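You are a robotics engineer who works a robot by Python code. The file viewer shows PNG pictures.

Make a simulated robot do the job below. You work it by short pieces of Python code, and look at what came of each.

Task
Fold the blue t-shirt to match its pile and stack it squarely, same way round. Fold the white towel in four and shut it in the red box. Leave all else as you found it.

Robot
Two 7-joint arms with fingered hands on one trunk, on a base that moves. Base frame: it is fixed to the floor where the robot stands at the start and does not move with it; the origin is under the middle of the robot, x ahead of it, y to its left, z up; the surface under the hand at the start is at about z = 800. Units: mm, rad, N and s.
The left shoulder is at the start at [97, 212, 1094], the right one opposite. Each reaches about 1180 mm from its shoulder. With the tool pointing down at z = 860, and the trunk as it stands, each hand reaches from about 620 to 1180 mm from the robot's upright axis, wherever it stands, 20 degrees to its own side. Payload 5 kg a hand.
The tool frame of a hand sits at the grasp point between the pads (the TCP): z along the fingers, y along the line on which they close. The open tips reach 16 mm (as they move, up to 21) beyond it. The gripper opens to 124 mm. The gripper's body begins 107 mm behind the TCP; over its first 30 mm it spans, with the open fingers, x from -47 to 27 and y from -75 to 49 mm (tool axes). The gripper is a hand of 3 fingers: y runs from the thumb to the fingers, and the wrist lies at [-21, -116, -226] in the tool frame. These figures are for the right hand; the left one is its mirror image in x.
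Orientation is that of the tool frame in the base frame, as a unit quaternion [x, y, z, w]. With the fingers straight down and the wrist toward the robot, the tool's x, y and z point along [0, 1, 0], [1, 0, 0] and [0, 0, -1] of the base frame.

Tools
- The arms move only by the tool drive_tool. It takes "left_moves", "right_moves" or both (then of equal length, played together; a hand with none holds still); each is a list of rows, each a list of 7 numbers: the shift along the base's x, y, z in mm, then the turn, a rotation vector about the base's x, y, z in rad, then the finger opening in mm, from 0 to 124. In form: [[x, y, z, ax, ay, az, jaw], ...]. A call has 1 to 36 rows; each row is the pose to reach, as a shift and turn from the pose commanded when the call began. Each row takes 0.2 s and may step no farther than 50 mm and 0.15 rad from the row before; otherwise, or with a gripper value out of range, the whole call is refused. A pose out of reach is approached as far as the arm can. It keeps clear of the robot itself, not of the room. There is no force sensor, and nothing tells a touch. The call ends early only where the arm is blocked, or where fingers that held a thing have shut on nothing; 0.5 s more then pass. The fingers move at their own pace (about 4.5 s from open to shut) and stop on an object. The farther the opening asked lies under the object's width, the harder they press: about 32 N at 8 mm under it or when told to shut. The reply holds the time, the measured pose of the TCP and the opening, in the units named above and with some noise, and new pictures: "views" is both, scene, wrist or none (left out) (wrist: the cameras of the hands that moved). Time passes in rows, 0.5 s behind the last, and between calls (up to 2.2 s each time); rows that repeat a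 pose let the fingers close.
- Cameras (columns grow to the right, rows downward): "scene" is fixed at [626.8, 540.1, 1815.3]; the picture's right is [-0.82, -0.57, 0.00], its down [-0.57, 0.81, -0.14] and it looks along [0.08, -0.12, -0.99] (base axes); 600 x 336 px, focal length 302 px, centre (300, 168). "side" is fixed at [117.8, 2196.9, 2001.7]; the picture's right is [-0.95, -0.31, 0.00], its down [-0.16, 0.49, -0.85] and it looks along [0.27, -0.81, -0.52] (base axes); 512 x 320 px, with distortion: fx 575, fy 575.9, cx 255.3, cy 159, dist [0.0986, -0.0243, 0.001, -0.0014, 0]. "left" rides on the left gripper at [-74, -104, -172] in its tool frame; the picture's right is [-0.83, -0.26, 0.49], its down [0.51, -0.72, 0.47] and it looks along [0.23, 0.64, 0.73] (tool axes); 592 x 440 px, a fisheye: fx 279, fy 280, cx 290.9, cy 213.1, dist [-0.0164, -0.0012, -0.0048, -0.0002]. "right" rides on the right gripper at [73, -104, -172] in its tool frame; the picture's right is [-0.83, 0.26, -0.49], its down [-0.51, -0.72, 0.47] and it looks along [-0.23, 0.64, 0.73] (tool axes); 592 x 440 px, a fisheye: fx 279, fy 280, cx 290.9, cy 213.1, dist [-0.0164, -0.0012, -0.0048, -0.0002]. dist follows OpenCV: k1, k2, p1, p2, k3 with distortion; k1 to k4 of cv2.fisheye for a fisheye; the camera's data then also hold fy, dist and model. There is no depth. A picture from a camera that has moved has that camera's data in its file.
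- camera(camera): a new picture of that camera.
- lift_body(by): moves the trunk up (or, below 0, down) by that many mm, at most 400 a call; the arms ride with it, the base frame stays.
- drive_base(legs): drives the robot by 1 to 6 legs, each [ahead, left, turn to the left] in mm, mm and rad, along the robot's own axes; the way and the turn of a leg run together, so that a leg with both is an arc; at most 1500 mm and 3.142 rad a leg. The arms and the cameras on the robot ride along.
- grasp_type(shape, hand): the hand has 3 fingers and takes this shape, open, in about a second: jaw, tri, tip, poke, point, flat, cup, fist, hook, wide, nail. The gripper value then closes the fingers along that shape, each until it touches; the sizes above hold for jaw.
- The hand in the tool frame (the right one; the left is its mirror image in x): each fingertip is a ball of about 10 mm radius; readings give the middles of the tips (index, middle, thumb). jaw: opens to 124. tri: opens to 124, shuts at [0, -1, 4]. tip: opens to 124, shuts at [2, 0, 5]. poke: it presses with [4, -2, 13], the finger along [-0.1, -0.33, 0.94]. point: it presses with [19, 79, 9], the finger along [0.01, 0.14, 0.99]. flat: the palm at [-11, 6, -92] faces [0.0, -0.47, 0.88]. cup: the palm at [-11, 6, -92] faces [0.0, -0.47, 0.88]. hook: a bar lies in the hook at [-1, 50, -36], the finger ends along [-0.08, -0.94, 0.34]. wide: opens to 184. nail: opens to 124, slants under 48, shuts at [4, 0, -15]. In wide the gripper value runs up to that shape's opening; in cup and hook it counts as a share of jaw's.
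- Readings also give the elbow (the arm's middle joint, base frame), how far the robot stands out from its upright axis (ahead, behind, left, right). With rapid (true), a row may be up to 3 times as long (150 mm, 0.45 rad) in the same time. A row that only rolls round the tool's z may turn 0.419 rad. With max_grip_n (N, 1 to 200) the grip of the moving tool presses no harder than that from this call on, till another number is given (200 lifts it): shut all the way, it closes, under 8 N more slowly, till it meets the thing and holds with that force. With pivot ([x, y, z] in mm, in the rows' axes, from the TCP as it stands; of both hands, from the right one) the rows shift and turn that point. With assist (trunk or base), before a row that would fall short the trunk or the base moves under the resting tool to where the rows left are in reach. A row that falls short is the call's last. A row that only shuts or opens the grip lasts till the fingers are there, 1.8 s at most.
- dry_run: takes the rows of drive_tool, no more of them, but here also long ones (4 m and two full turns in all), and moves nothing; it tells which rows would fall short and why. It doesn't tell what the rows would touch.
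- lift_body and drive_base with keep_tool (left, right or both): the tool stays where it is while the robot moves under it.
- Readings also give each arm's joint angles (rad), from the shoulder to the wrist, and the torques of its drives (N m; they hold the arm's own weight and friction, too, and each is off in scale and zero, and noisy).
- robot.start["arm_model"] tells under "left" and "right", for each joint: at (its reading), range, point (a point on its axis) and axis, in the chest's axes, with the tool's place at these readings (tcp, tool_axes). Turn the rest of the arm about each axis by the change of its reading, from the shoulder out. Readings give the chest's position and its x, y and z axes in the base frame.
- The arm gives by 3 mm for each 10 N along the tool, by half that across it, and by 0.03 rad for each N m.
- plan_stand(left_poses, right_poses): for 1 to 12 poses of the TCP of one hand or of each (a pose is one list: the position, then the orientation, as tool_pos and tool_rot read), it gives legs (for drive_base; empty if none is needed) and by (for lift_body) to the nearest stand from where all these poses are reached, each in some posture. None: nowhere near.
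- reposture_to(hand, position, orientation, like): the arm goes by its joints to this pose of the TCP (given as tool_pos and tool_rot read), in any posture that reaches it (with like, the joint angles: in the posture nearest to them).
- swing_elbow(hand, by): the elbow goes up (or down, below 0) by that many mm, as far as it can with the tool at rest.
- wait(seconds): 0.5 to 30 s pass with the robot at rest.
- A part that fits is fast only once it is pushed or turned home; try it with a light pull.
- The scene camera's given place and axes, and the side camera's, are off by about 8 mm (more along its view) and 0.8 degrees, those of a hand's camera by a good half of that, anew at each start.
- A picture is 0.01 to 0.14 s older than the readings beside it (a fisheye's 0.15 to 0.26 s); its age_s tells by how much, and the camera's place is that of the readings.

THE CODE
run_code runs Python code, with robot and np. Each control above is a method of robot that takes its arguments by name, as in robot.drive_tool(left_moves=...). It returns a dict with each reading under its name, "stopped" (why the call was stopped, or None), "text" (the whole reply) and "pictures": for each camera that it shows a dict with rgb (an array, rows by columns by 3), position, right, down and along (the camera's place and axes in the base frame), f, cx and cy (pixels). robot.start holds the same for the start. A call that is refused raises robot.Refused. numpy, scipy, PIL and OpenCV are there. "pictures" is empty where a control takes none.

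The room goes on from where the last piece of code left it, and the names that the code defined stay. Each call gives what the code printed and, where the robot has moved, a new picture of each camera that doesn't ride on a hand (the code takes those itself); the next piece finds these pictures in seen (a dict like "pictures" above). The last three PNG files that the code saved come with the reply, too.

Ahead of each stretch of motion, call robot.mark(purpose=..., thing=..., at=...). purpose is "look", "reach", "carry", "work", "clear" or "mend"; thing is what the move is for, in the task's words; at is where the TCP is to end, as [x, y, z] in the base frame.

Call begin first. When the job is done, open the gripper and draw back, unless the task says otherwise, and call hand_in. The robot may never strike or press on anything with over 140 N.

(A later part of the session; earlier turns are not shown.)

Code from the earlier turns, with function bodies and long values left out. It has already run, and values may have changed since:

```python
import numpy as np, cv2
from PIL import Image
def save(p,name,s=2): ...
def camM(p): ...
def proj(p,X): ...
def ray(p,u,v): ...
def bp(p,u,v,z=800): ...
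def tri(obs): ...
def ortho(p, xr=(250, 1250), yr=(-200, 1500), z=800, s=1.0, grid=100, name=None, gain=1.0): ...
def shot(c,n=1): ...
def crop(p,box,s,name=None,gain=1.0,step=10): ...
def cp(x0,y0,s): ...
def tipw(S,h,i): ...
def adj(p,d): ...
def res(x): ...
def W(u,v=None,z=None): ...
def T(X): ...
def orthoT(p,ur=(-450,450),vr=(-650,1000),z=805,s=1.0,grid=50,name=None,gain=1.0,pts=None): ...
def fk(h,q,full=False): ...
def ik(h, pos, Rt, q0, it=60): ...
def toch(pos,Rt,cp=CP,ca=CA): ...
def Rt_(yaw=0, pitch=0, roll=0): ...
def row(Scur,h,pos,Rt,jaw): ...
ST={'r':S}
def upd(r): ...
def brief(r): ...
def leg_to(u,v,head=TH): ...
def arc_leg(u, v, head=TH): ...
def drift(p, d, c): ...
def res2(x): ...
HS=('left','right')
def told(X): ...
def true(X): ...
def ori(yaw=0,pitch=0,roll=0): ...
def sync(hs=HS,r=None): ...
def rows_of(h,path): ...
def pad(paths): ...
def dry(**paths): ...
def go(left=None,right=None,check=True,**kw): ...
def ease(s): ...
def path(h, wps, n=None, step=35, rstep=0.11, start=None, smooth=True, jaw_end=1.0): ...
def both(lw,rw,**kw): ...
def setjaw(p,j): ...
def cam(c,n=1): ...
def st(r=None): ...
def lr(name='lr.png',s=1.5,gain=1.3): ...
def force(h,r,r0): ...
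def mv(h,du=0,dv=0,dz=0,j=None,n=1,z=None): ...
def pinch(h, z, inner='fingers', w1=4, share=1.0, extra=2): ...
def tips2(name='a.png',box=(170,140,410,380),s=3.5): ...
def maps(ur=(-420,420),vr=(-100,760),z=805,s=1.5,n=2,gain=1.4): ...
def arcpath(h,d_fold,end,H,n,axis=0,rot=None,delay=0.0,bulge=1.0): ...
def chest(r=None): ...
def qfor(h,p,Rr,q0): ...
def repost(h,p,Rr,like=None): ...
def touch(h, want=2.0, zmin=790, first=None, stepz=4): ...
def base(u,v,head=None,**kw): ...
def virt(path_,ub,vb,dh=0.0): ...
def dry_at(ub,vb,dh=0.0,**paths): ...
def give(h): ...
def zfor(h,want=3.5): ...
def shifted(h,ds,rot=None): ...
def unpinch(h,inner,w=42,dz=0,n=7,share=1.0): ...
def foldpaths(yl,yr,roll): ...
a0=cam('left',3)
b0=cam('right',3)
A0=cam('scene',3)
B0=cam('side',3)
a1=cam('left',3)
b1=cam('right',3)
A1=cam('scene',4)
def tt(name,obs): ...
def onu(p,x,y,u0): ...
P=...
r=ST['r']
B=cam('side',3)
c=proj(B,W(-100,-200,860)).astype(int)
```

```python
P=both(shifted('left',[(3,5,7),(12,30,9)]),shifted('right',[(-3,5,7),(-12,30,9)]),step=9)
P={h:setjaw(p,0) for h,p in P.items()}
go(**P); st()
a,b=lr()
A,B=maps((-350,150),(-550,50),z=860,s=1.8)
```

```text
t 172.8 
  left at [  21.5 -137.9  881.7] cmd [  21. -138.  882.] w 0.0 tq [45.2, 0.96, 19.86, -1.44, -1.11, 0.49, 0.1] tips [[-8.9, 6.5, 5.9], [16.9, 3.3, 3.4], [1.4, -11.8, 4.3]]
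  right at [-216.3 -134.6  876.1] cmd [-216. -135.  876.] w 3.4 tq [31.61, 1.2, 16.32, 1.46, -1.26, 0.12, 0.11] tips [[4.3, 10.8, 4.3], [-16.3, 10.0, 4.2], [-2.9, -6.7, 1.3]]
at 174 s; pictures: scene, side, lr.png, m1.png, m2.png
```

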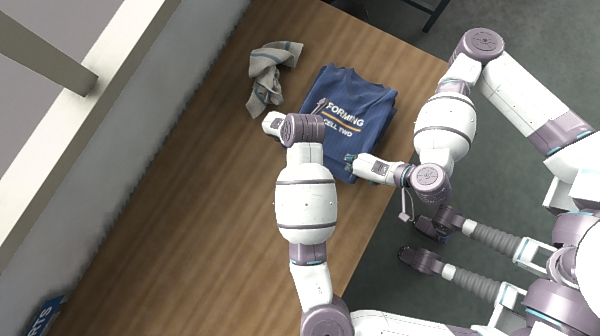

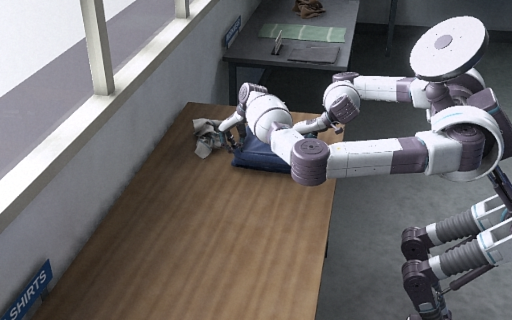

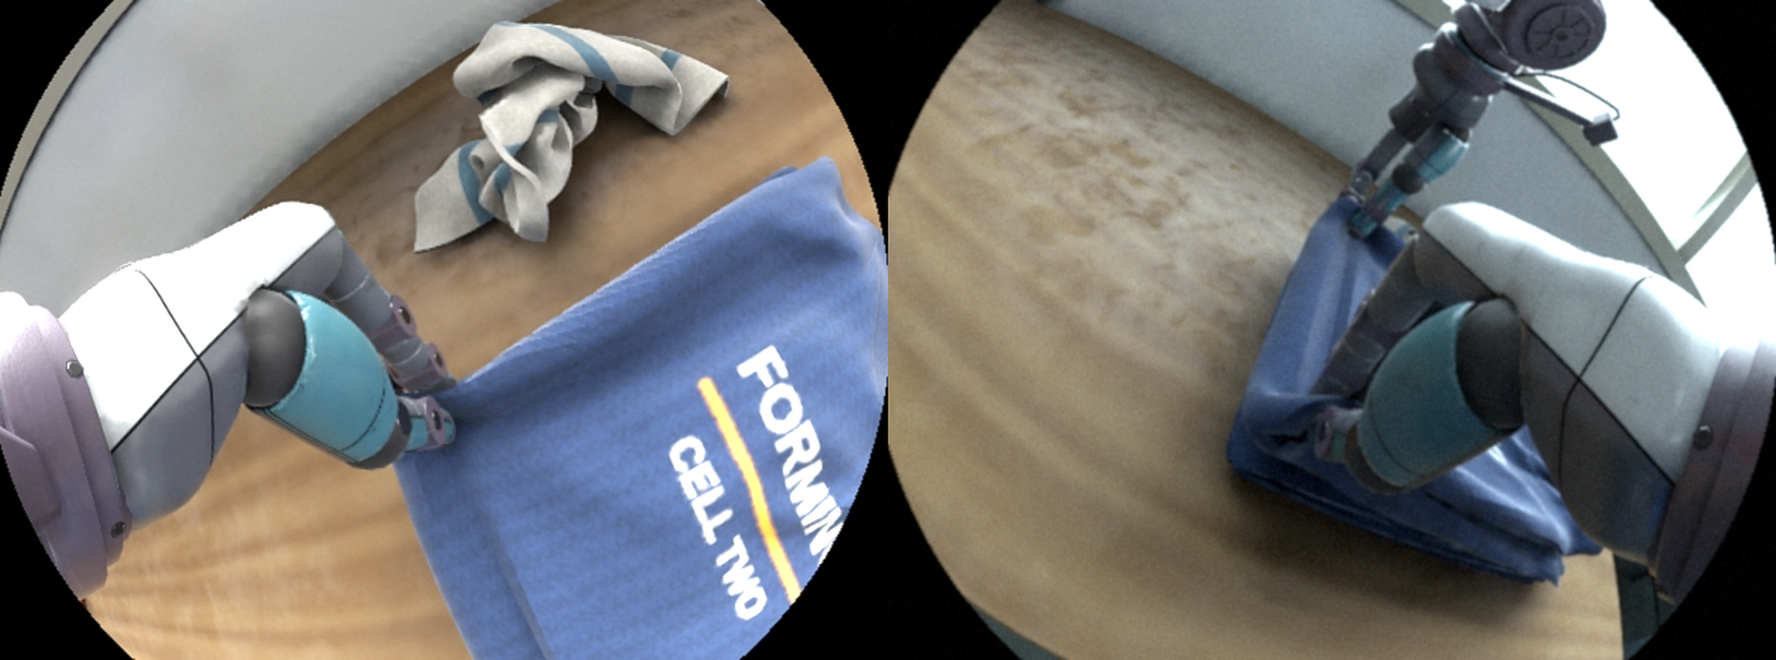

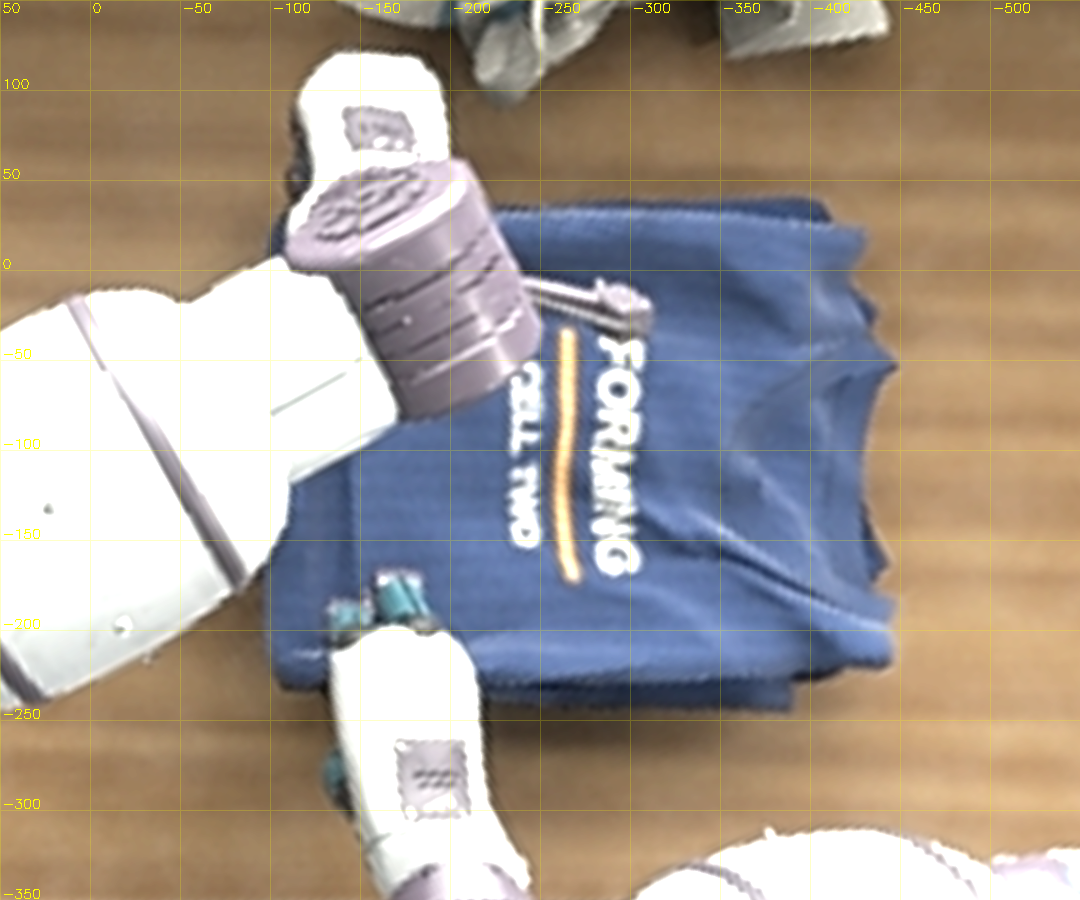

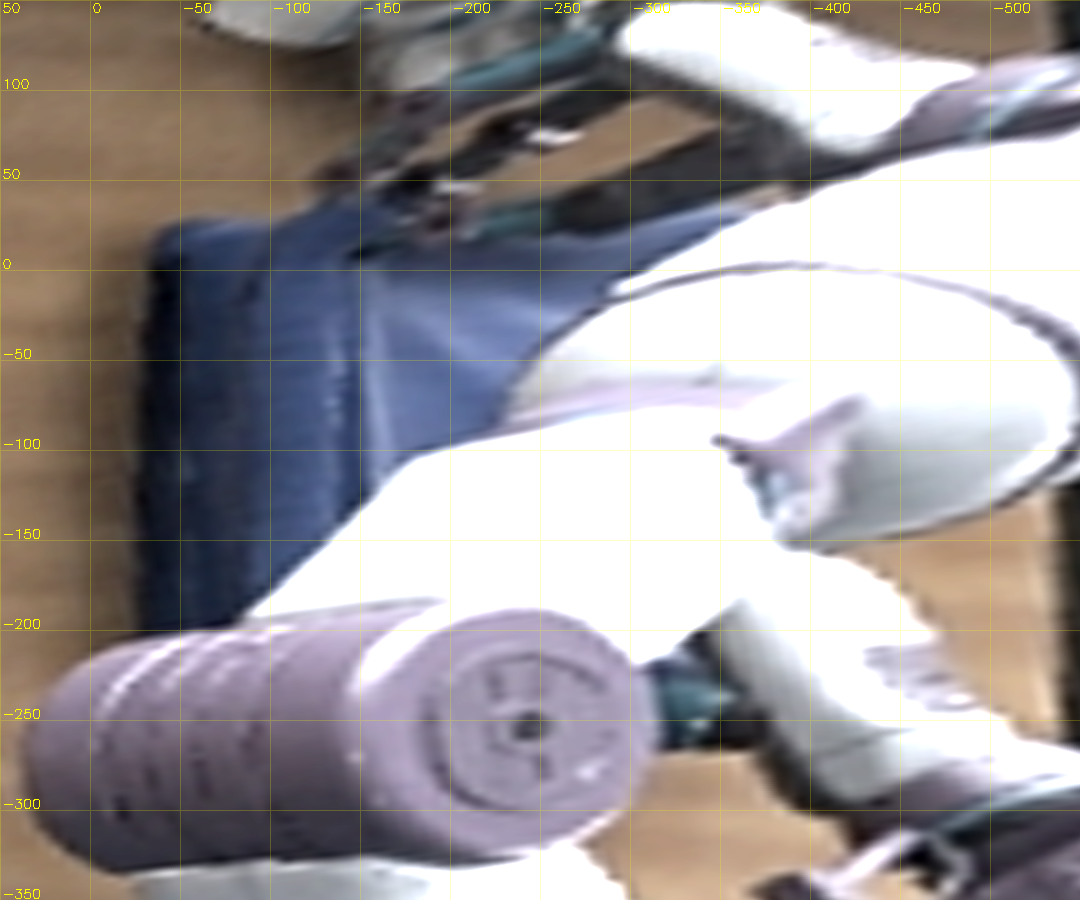

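```python
robot.mark(purpose='clear',thing='blue t-shirt',at=W(60,-138,935).tolist())
L=unpinch('left','thumb',w=34,dz=-3,n=6); Rr_=unpinch('right','fingers',w=34,dz=-2,n=6)
pl=L[-1][0]; pr=Rr_[-1][0]
L+=path('left',[(pl+[16,0,4],ori(0,-0.2,0),40),(pl+[32,0,50],ori(0,-0.15,0),46)],start=L[-1],n=5)
Rr_+=path('right',[(pr+[-16,0,4],ori(0,0.15,0),40),(pr+[-24,0,50],ori(0,0.05,0),46)],start=Rr_[-1],n=5)
go(left=L,right=Rr_); st()
a,b=lr()
A,B=maps((-350,350),(-550,50),z=860,s=1.6)
```

```text
t 176.5 
  left at [  68.2 -138.5  929.2] cmd [  68. -138.  929.] w 42.9 tq [46.37, 0.51, 18.98, -0.53, -0.93, 0.57, 0.32] tips [[-8.5, 32.0, 5.7], [15.7, 32.1, 4.9], [1.4, -33.0, 4.6]]
  right at [-256.  -134.6  924.4] cmd [-255. -135.  924.] w 42.9 tq [31.65, 0.77, 16.96, -2.44, -1.3, -0.06, 0.0] tips [[9.4, 32.1, 6.3], [-17.1, 33.4, 5.1], [0.4, -34.5, 4.5]]
at 177 s; pictures: scene, side, lr.png, m1.png, m2.png
```

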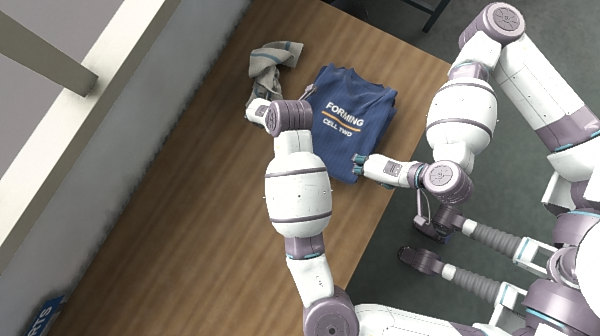

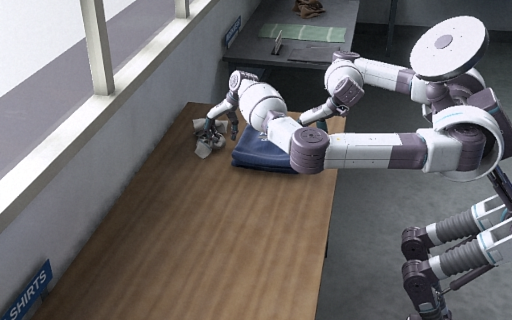

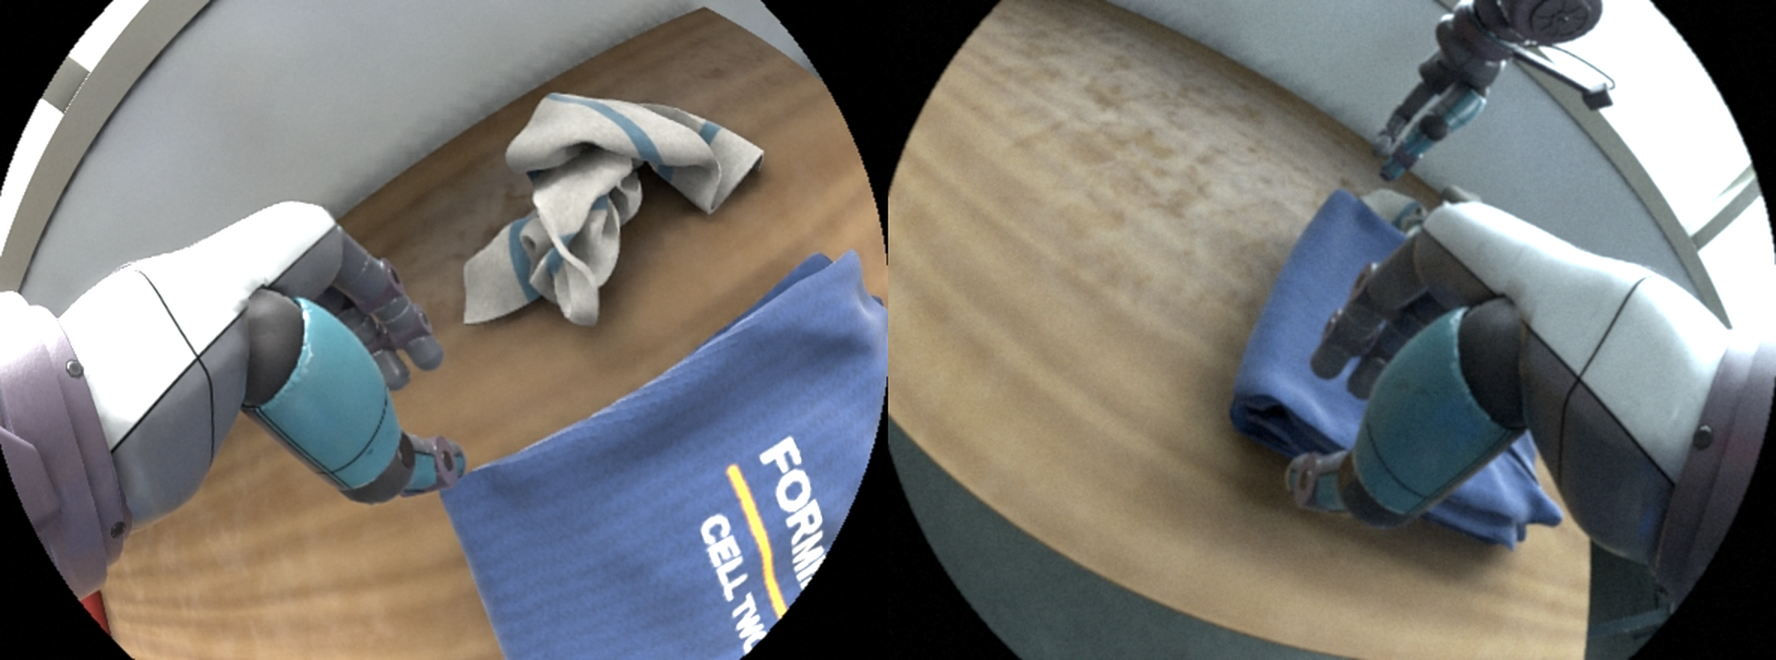

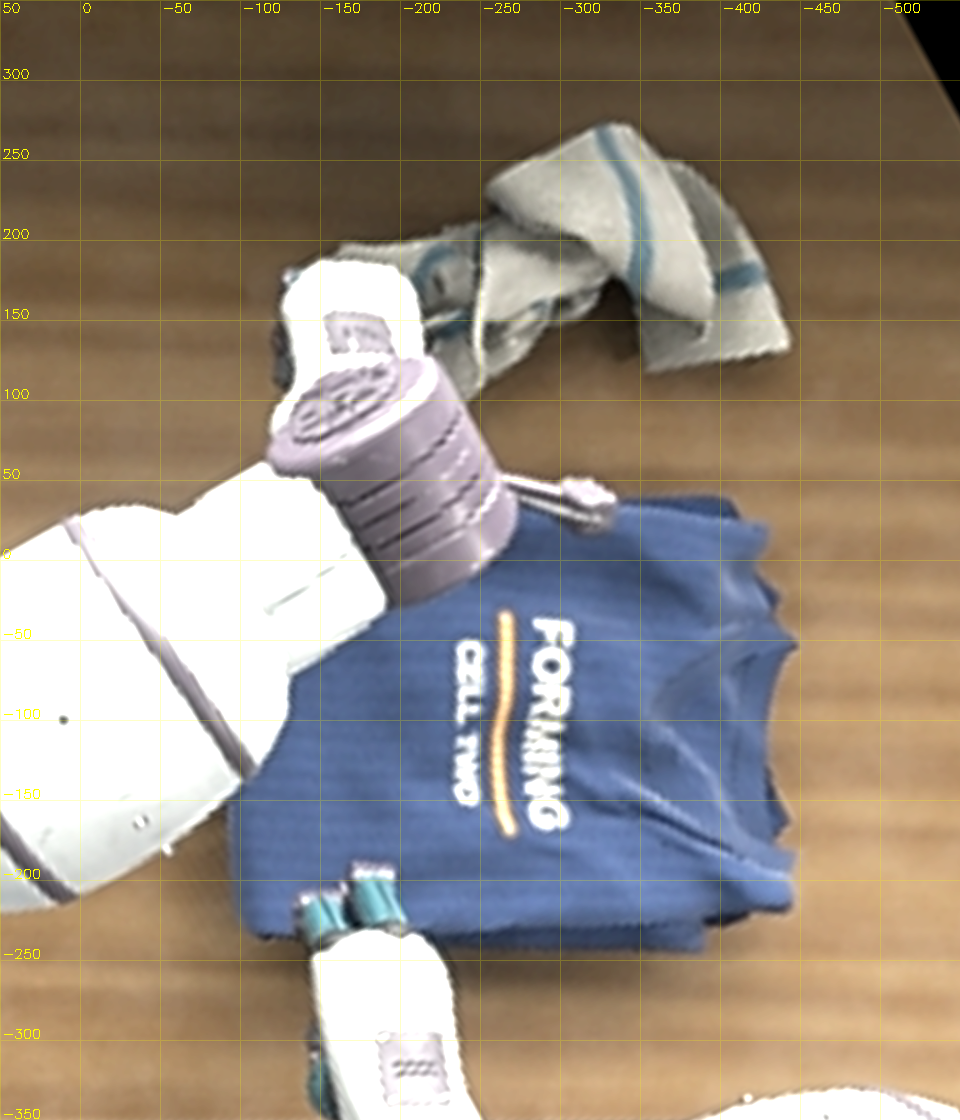

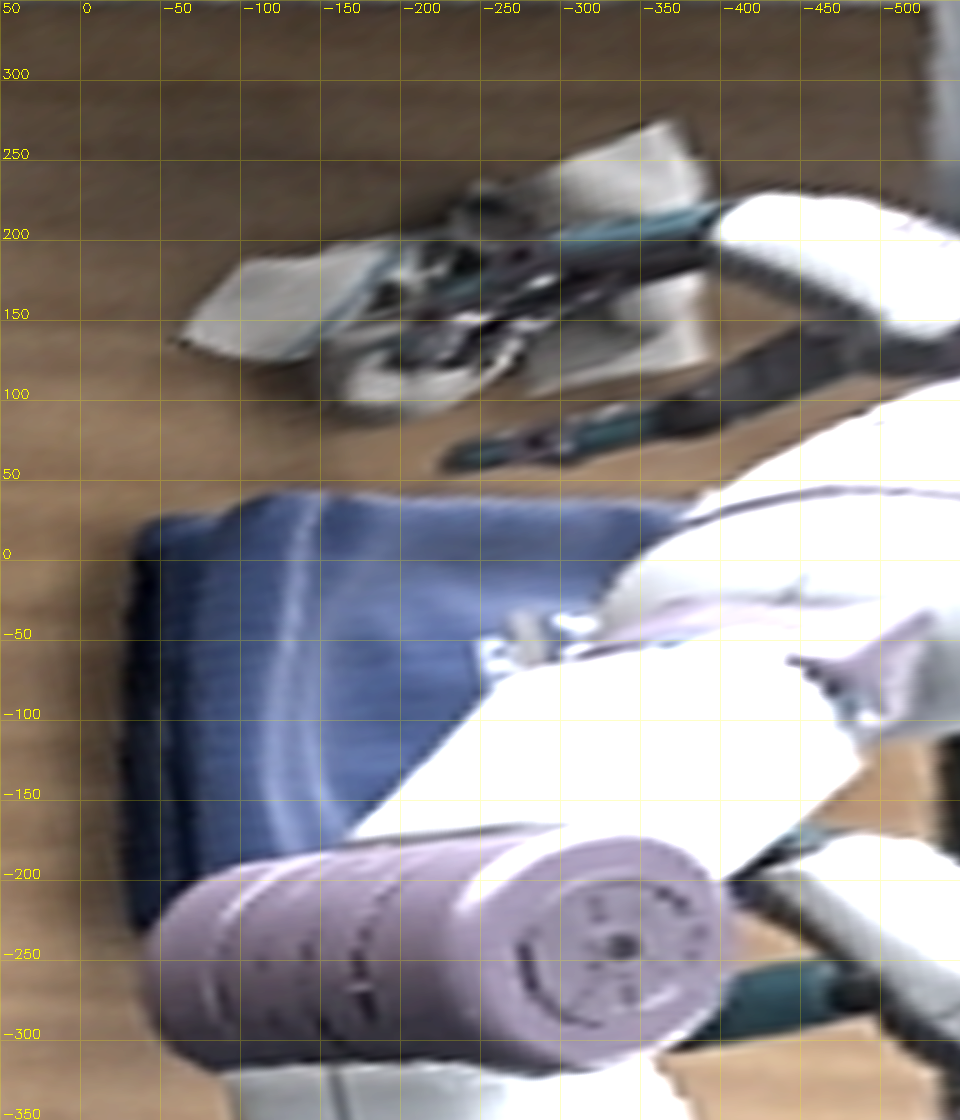

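```python
a2=cam('left',4);A2=cam('scene',4)
crop(a2,(295,50,525,230),6,'a.png',gain=1.5)
crop(a1,(250,15,480,195),6,'b.png',gain=1.5)
crop(A0,(240,30,315,125),11,'c.png',gain=1.7)
```

```text
at 177 s; pictures: a.png, b.png, c.png
```

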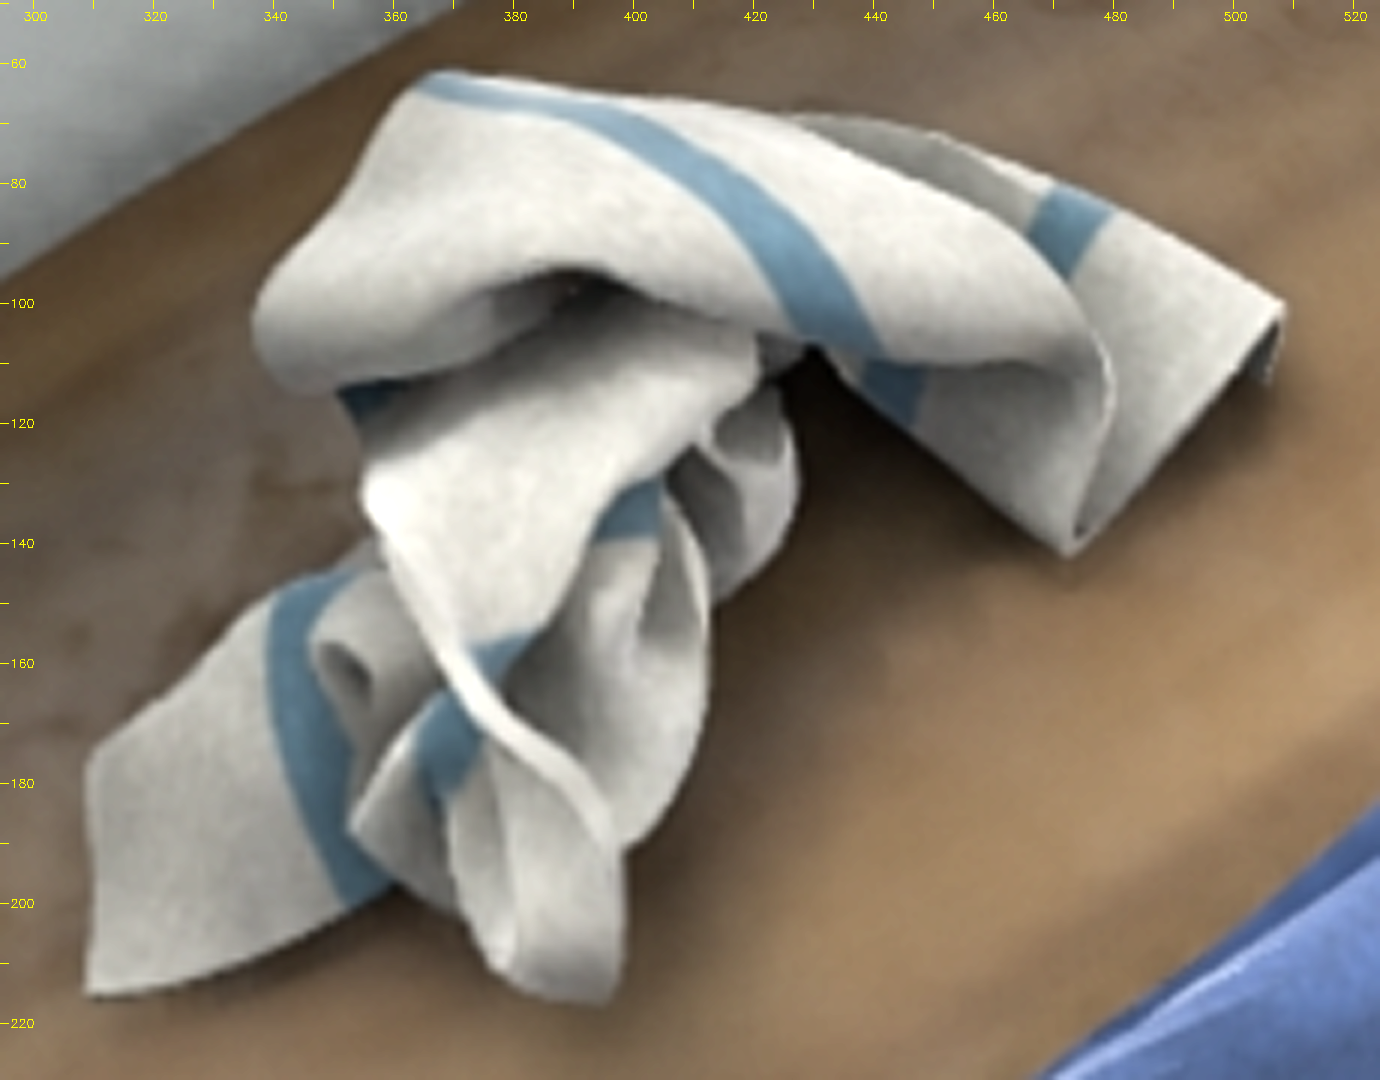

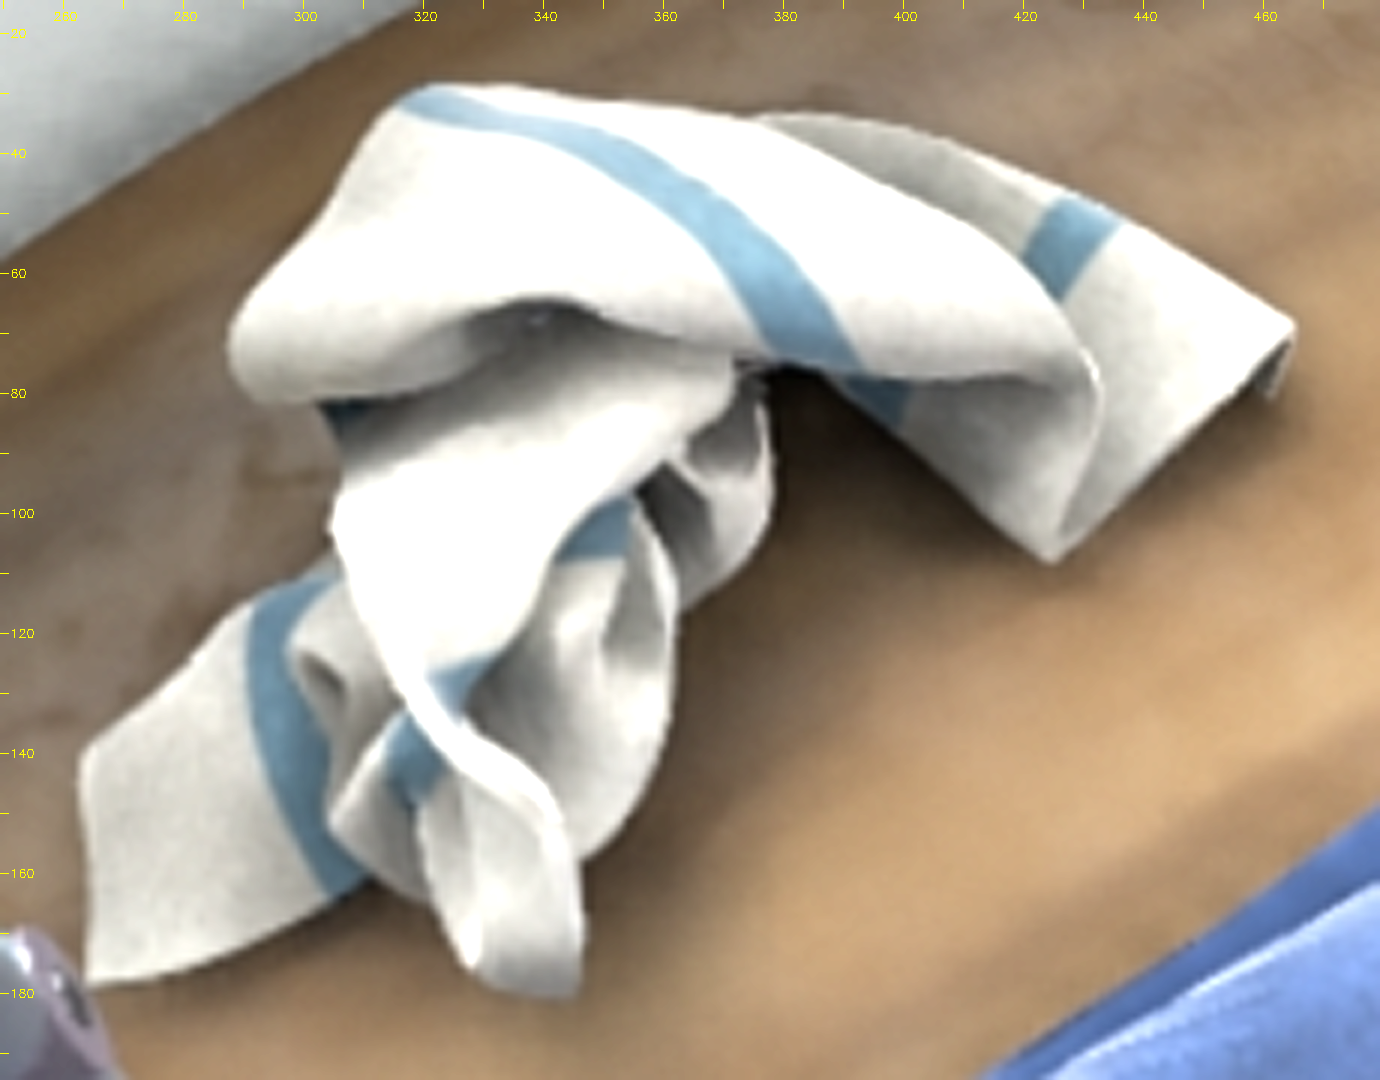

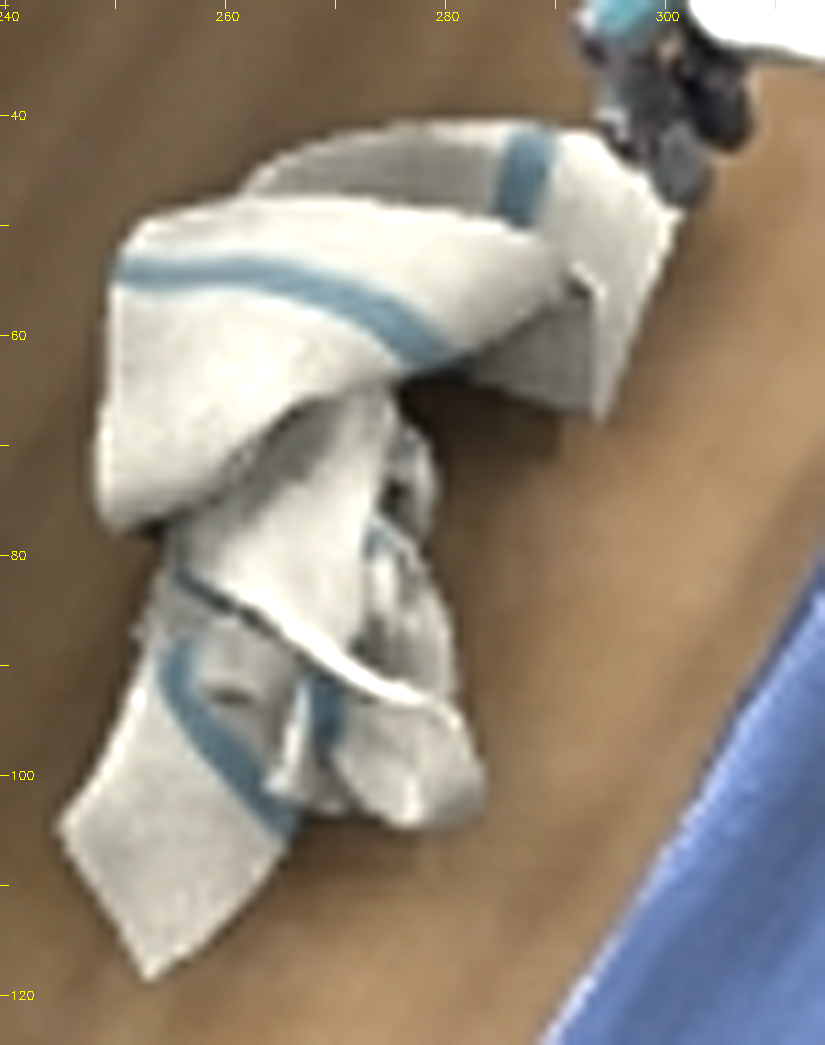

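```python
tt('C1',[(a2,308.5,215),(a1,263.7,178.3),(A0,253,118.3)])
tt('curl',[(a2,309.5,176),(a1,263,141),(A0,245,105)])
tt('stripe edge',[(a2,352,200),(a1,305,164.5),(A0,265,105.5)])
tt('stripe top',[(a2,341,149),(a1,292,115),(A0,254.5,89)])
tt('R tip',[(a2,508,101),(a1,464.5,69),(A0,301,49)])
tt('R low',[(a2,473,141),(a1,425,108),(A0,294,67)])
tt('top',[(a2,365,63),(a1,317,31),(A0,250,54)])
tt('loop',[(a2,394,216),(a1,345,180),(A0,282,103)])
c=proj(B0,W(190,-250,820)).astype(int); print(c)
crop(B0,(c[0]-28,c[1]-28,c[0]+28,c[1]+28),18,'c.png',gain=1.4)
crop(a0,(130,190,350,380),5,'a.png',gain=1.5)
crop(b0,(235,30,375,130),8,'b.png',gain=1.6)
```

```text
C1 [ 166. -147.  806.] [0.8 2.  1.2]
curl [ 211. -173.  815.] [1.2 2.3 1.1]
stripe edge [ 151. -206.  807.] [1.3 3.9 2.7]
stripe top [ 200. -228.  843.] [1.  2.7 3.2]
R tip [ 121. -425.  868.] [2.6 7.1 9.4]
R low [ 133. -385.  797.] [3.2 4.2 3.6]
top [ 259. -315.  888.] [2.2 2.3 0.7]
loop [ 100. -239.  818.] [0.8 3.8 3.3]
[204 142]
at 177 s; pictures: c.png, a.png, b.png
```

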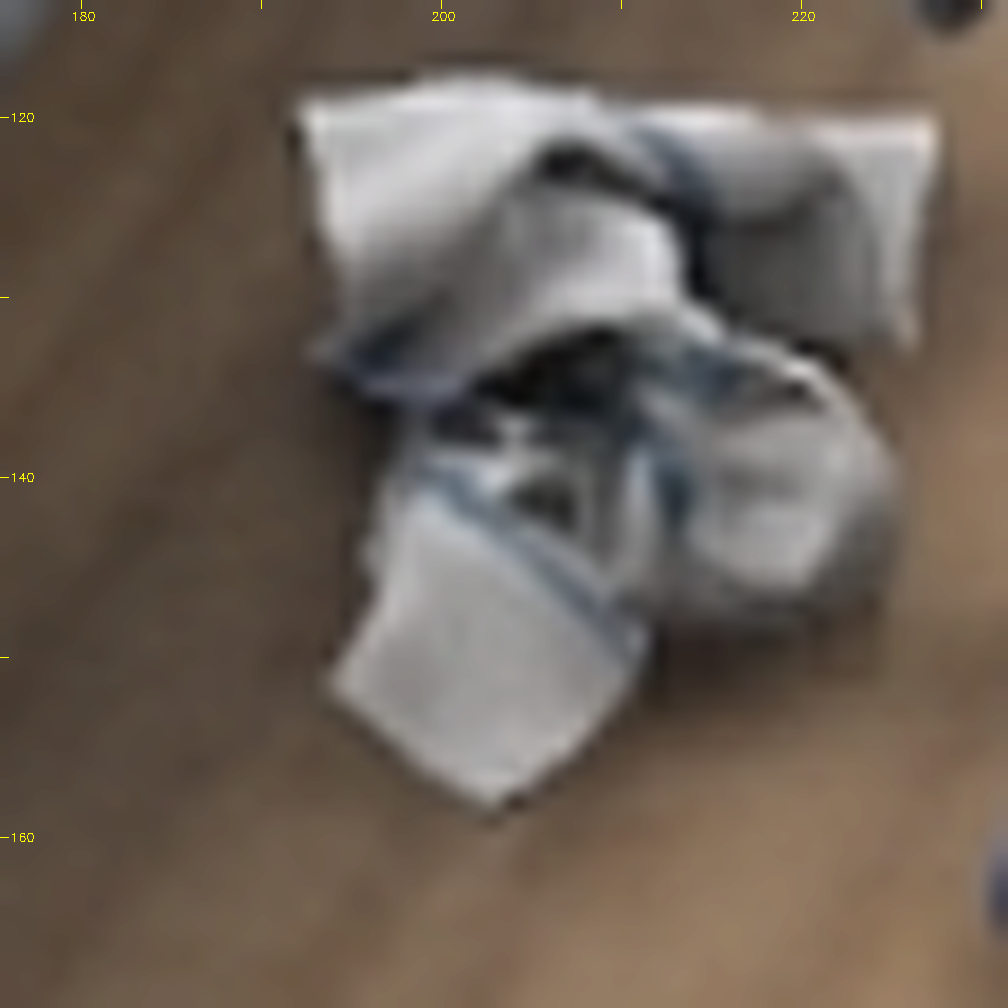

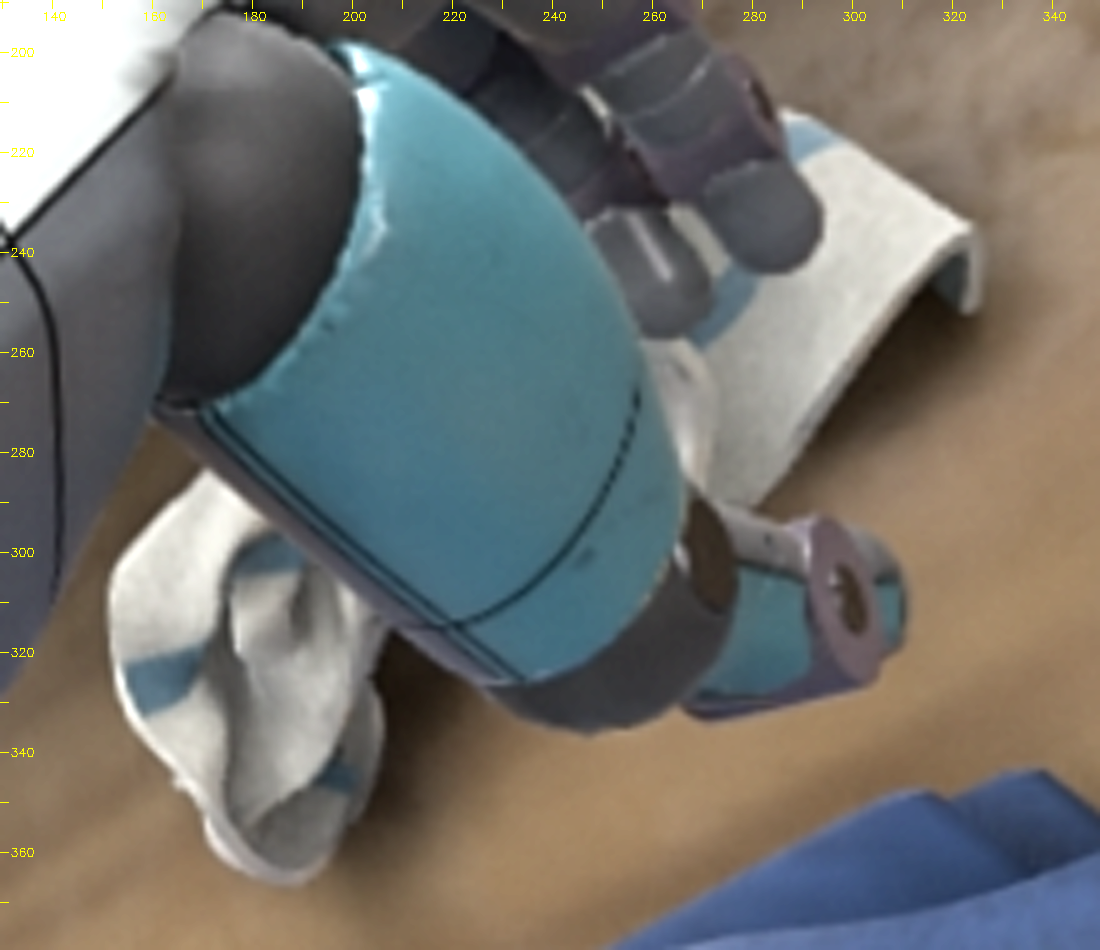

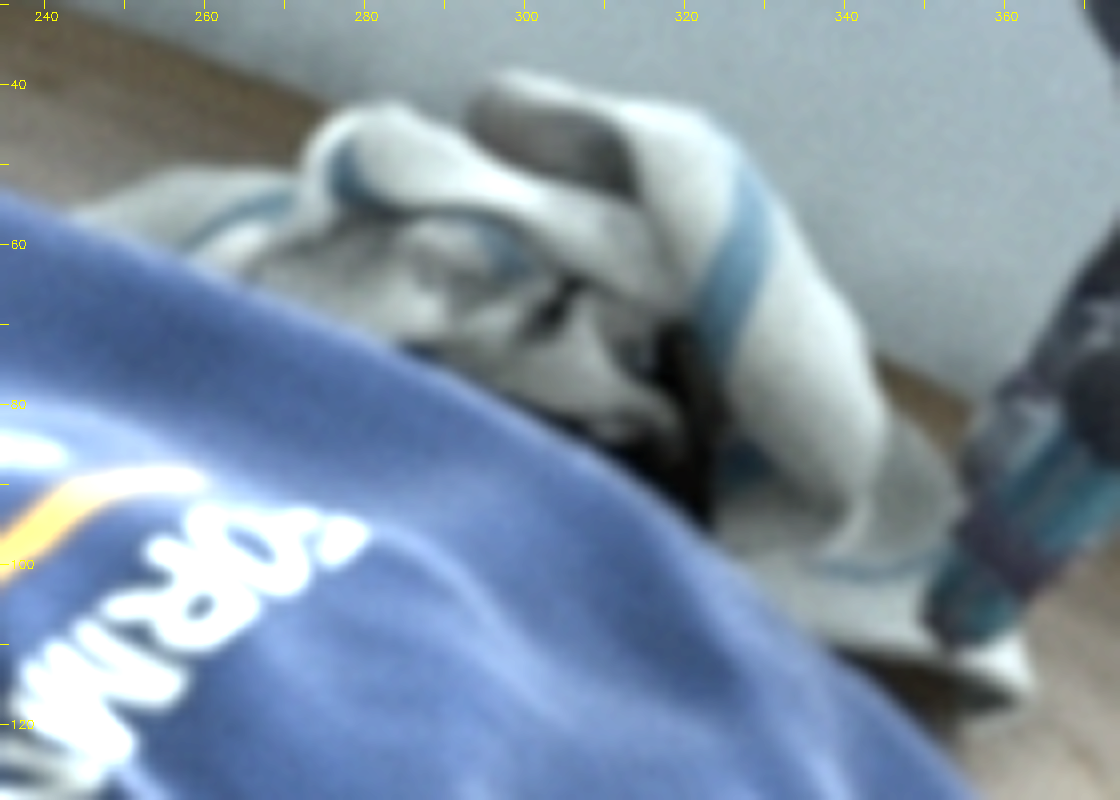

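```python
Rk=ori(np.radians(60),0.04,0)
Lp=path('left',[((130,-150,935),ori(0.5,-0.05,0),36),((176,-185,895),Rk,28),((176,-185,862),Rk,28)],step=25)
full=Lp+path('left',[((176,-185,820),Rk,28),((176,-185,1000),Rk,28)],start=Lp[-1])
ok=dry(left=full); print(ok,len(Lp))
if ok:
    robot.mark(purpose='reach',thing='white towel',at=W(176,-185,820).tolist())
    go(left=Lp); st(); print(ST['r']['left_joint angles'])
    a=cam('left',2); r=ST['r']
    im=crop(a,(150,130,450,400),4,None,gain=1.3)
    for i in range(3):
        t=T(true(tipw(r,'left',i))); q=proj(a,W(t[0],t[1],806)); cv2.circle(im,(int((q[0]-150+.5)*4),int((q[1]-130+.5)*4)),6,(255,0,0),-1); print(t.round(1))
    Image.fromarray(im).save('a.png')
    orthoT(a,(80,300),(-300,-80),z=808,s=4,grid=20,name='b.png',gain=1.3,pts=[T(true(tipw(r,'left',i))) for i in range(3)])
```

```text
DRY: ['left hand would fall short: row 11, 12, 13, 14, 15, 16, 17, 18, 19, 20, 21, 22 (row 11: the arm would meet the other arm; short by 4.0 mm and 0.035 rad; no clear posture reaches the last pose from here; it does with the base 100.0 mm ahead and 0.0 to the left; it does with the tool turned by [0.192, -0.489, -0.017] rad about the base axes; with assist the robot looks for a place from which the rows are in reach)']
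False 14
at 177 s; pictures: scene, side
```

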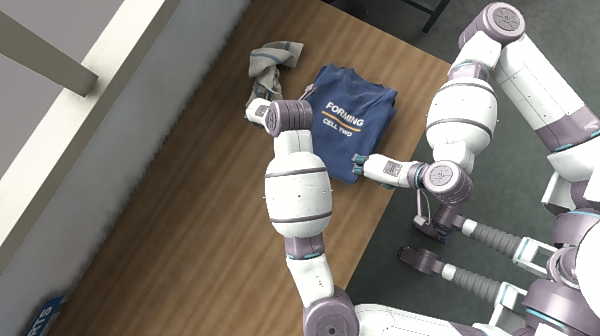

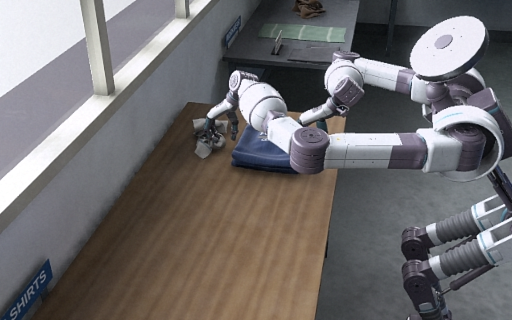

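```python
for yawd in (60,50):
  Rk=ori(np.radians(yawd),0.04,0)
  Lp=path('left',[((130,-150,935),ori(0.5,-0.05,0),36),((176,-185,895),Rk,28),((176,-185,862),Rk,28)],step=25)
  Rp=path('right',[((-230,-220,990),ori(0,0,0.15),50),((-200,-480,1060),ori(0,0,0.6),60)],n=len(Lp))
  full=Lp+path('left',[((176,-185,820),Rk,28),((176,-185,1000),Rk,28)],start=Lp[-1])
  ok=dry(left=full,right=Rp); print(ok,len(Lp))
```

```text
DRY: ['left hand would fall short: row 13, 19, 20, 21, 22 (row 13: the arm is stretched; short by 5.0 mm and 0.017 rad; no clear posture reaches the last pose from here; it does with the base 100.0 mm ahead and 0.0 to the left; it does with the tool turned by [0.192, -0.489, -0.017] rad about the base axes; with assist the robot looks for a place from which the rows are in reach)']
False 14
True 12
at 177 s; pictures: scene, side
```

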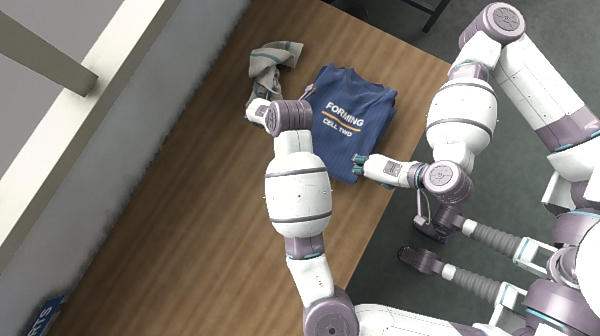

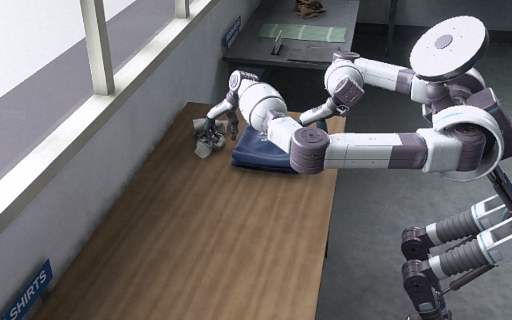

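```python
Rk=ori(np.radians(50),0.04,0)
Lp=path('left',[((130,-150,935),ori(0.45,-0.05,0),36),((177,-186,895),Rk,28),((177,-186,858),Rk,28)],step=25)
Rp=path('right',[((-230,-220,990),ori(0,0,0.15),50),((-200,-480,1060),ori(0,0,0.6),60)],n=len(Lp))
robot.mark(purpose='reach',thing='white towel',at=W(177,-186,820).tolist())
go(left=Lp,right=Rp); st(); print(ST['r']['left_joint angles'],ST['r']['right_joint angles'])
def under(h,z,ur,vr,s=4,gain=1.3,name='b.png'):
    a=cam(h,2); r=ST['r']; pts=[T(true(tipw(r,h,i))) for i in range(3)]
    print(h,[p.round(1).tolist() for p in pts])
    return a,orthoT(a,ur,vr,z=z,s=s,grid=20,name=name,gain=gain,pts=pts)
a,_=under('left',808,(80,300),(-300,-80))
crop(a,(150,130,450,400),4,'a.png',gain=1.3);
```

```text
t 179.5 
  left at [ 177.4 -186.8  857.8] cmd [ 177. -186.  858.] w 28.1 tq [50.11, 0.25, 9.0, -1.29, -1.42, 0.13, 0.24] tips [[-7.3, 23.8, 5.3], [15.7, 22.4, 4.3], [0.1, -24.5, 2.9]]
  right at [-200.8 -480.2 1060.9] cmd [-200. -480. 1060.] w 58.1 tq [16.68, 8.17, 19.15, -3.56, 0.19, 1.37, 0.01] tips [[8.9, 38.4, 5.0], [-15.9, 39.3, 5.3], [0.6, -40.4, 4.2]]
[2.171, -0.147, -1.566, 0.534, 0.867, -1.545, 1.56] [1.894, 1.524, -0.942, 2.056, 1.791, -1.018, 0.752]
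left [[198.4, -173.2, 853.4], [179.9, -159.4, 854.4], [161.6, -205.4, 853.9]]
at 180 s; pictures: scene, side, b.png, a.png
```

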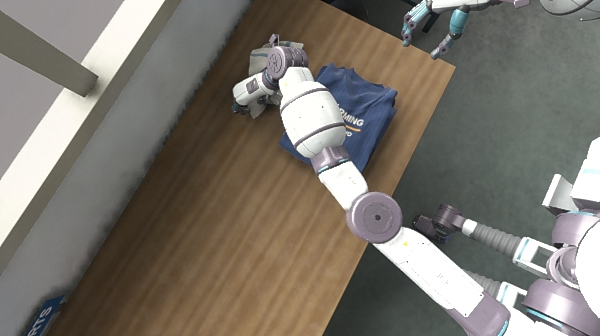

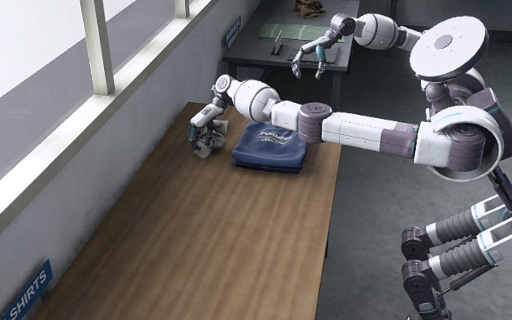

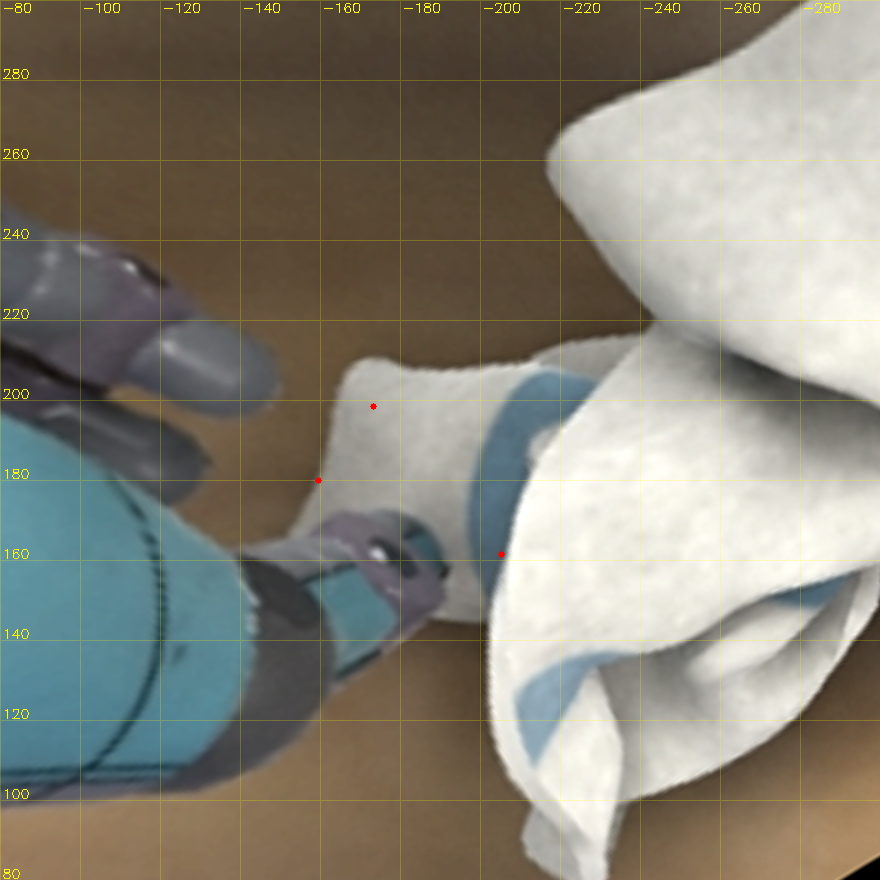

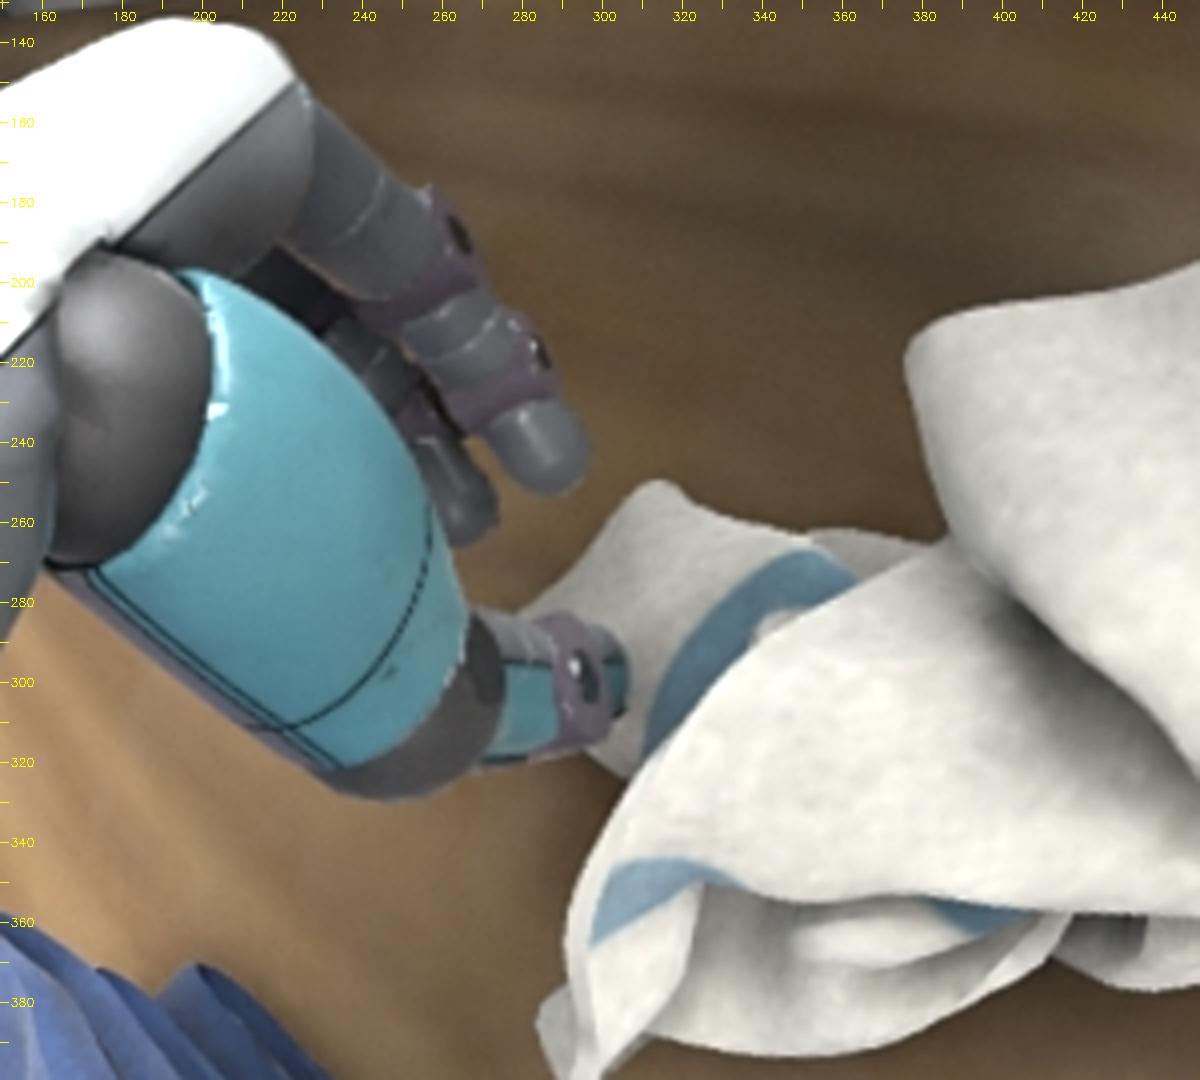

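```python
go(left=path('left',[((177,-190,840),Rk,28),((177,-190,822),Rk,28)],n=4))
print(give('left')); st()
a=cam('left',2); crop(a,(180,160,420,380),4.5,'a.png',gain=1.3);
B=cam('side',3); c=proj(B,W(180,-200,820)).astype(int)
crop(B,(c[0]-28,c[1]-28,c[0]+28,c[1]+28),16,'c.png',gain=1.4);
```

```text
5.7000000000000455
t 180.8 
  left at [ 176.4 -191.1  827.7] cmd [ 177. -190.  822.] w 28.1 tq [39.71, -0.25, 5.81, -0.57, -0.1, -0.13, 0.07] tips [[-7.3, 23.8, 5.3], [15.7, 22.4, 4.3], [0.3, -23.0, 3.5]]
  right at [-202.2 -480.1 1061.4] cmd [-200. -480. 1060.] w 58.1 tq [15.97, 8.91, 18.8, -3.64, 0.18, 1.46, -0.04] tips [[8.9, 38.4, 5.0], [-15.9, 39.3, 5.3], [0.6, -40.4, 4.2]]
at 181 s; pictures: scene, side, a.png, c.png
```

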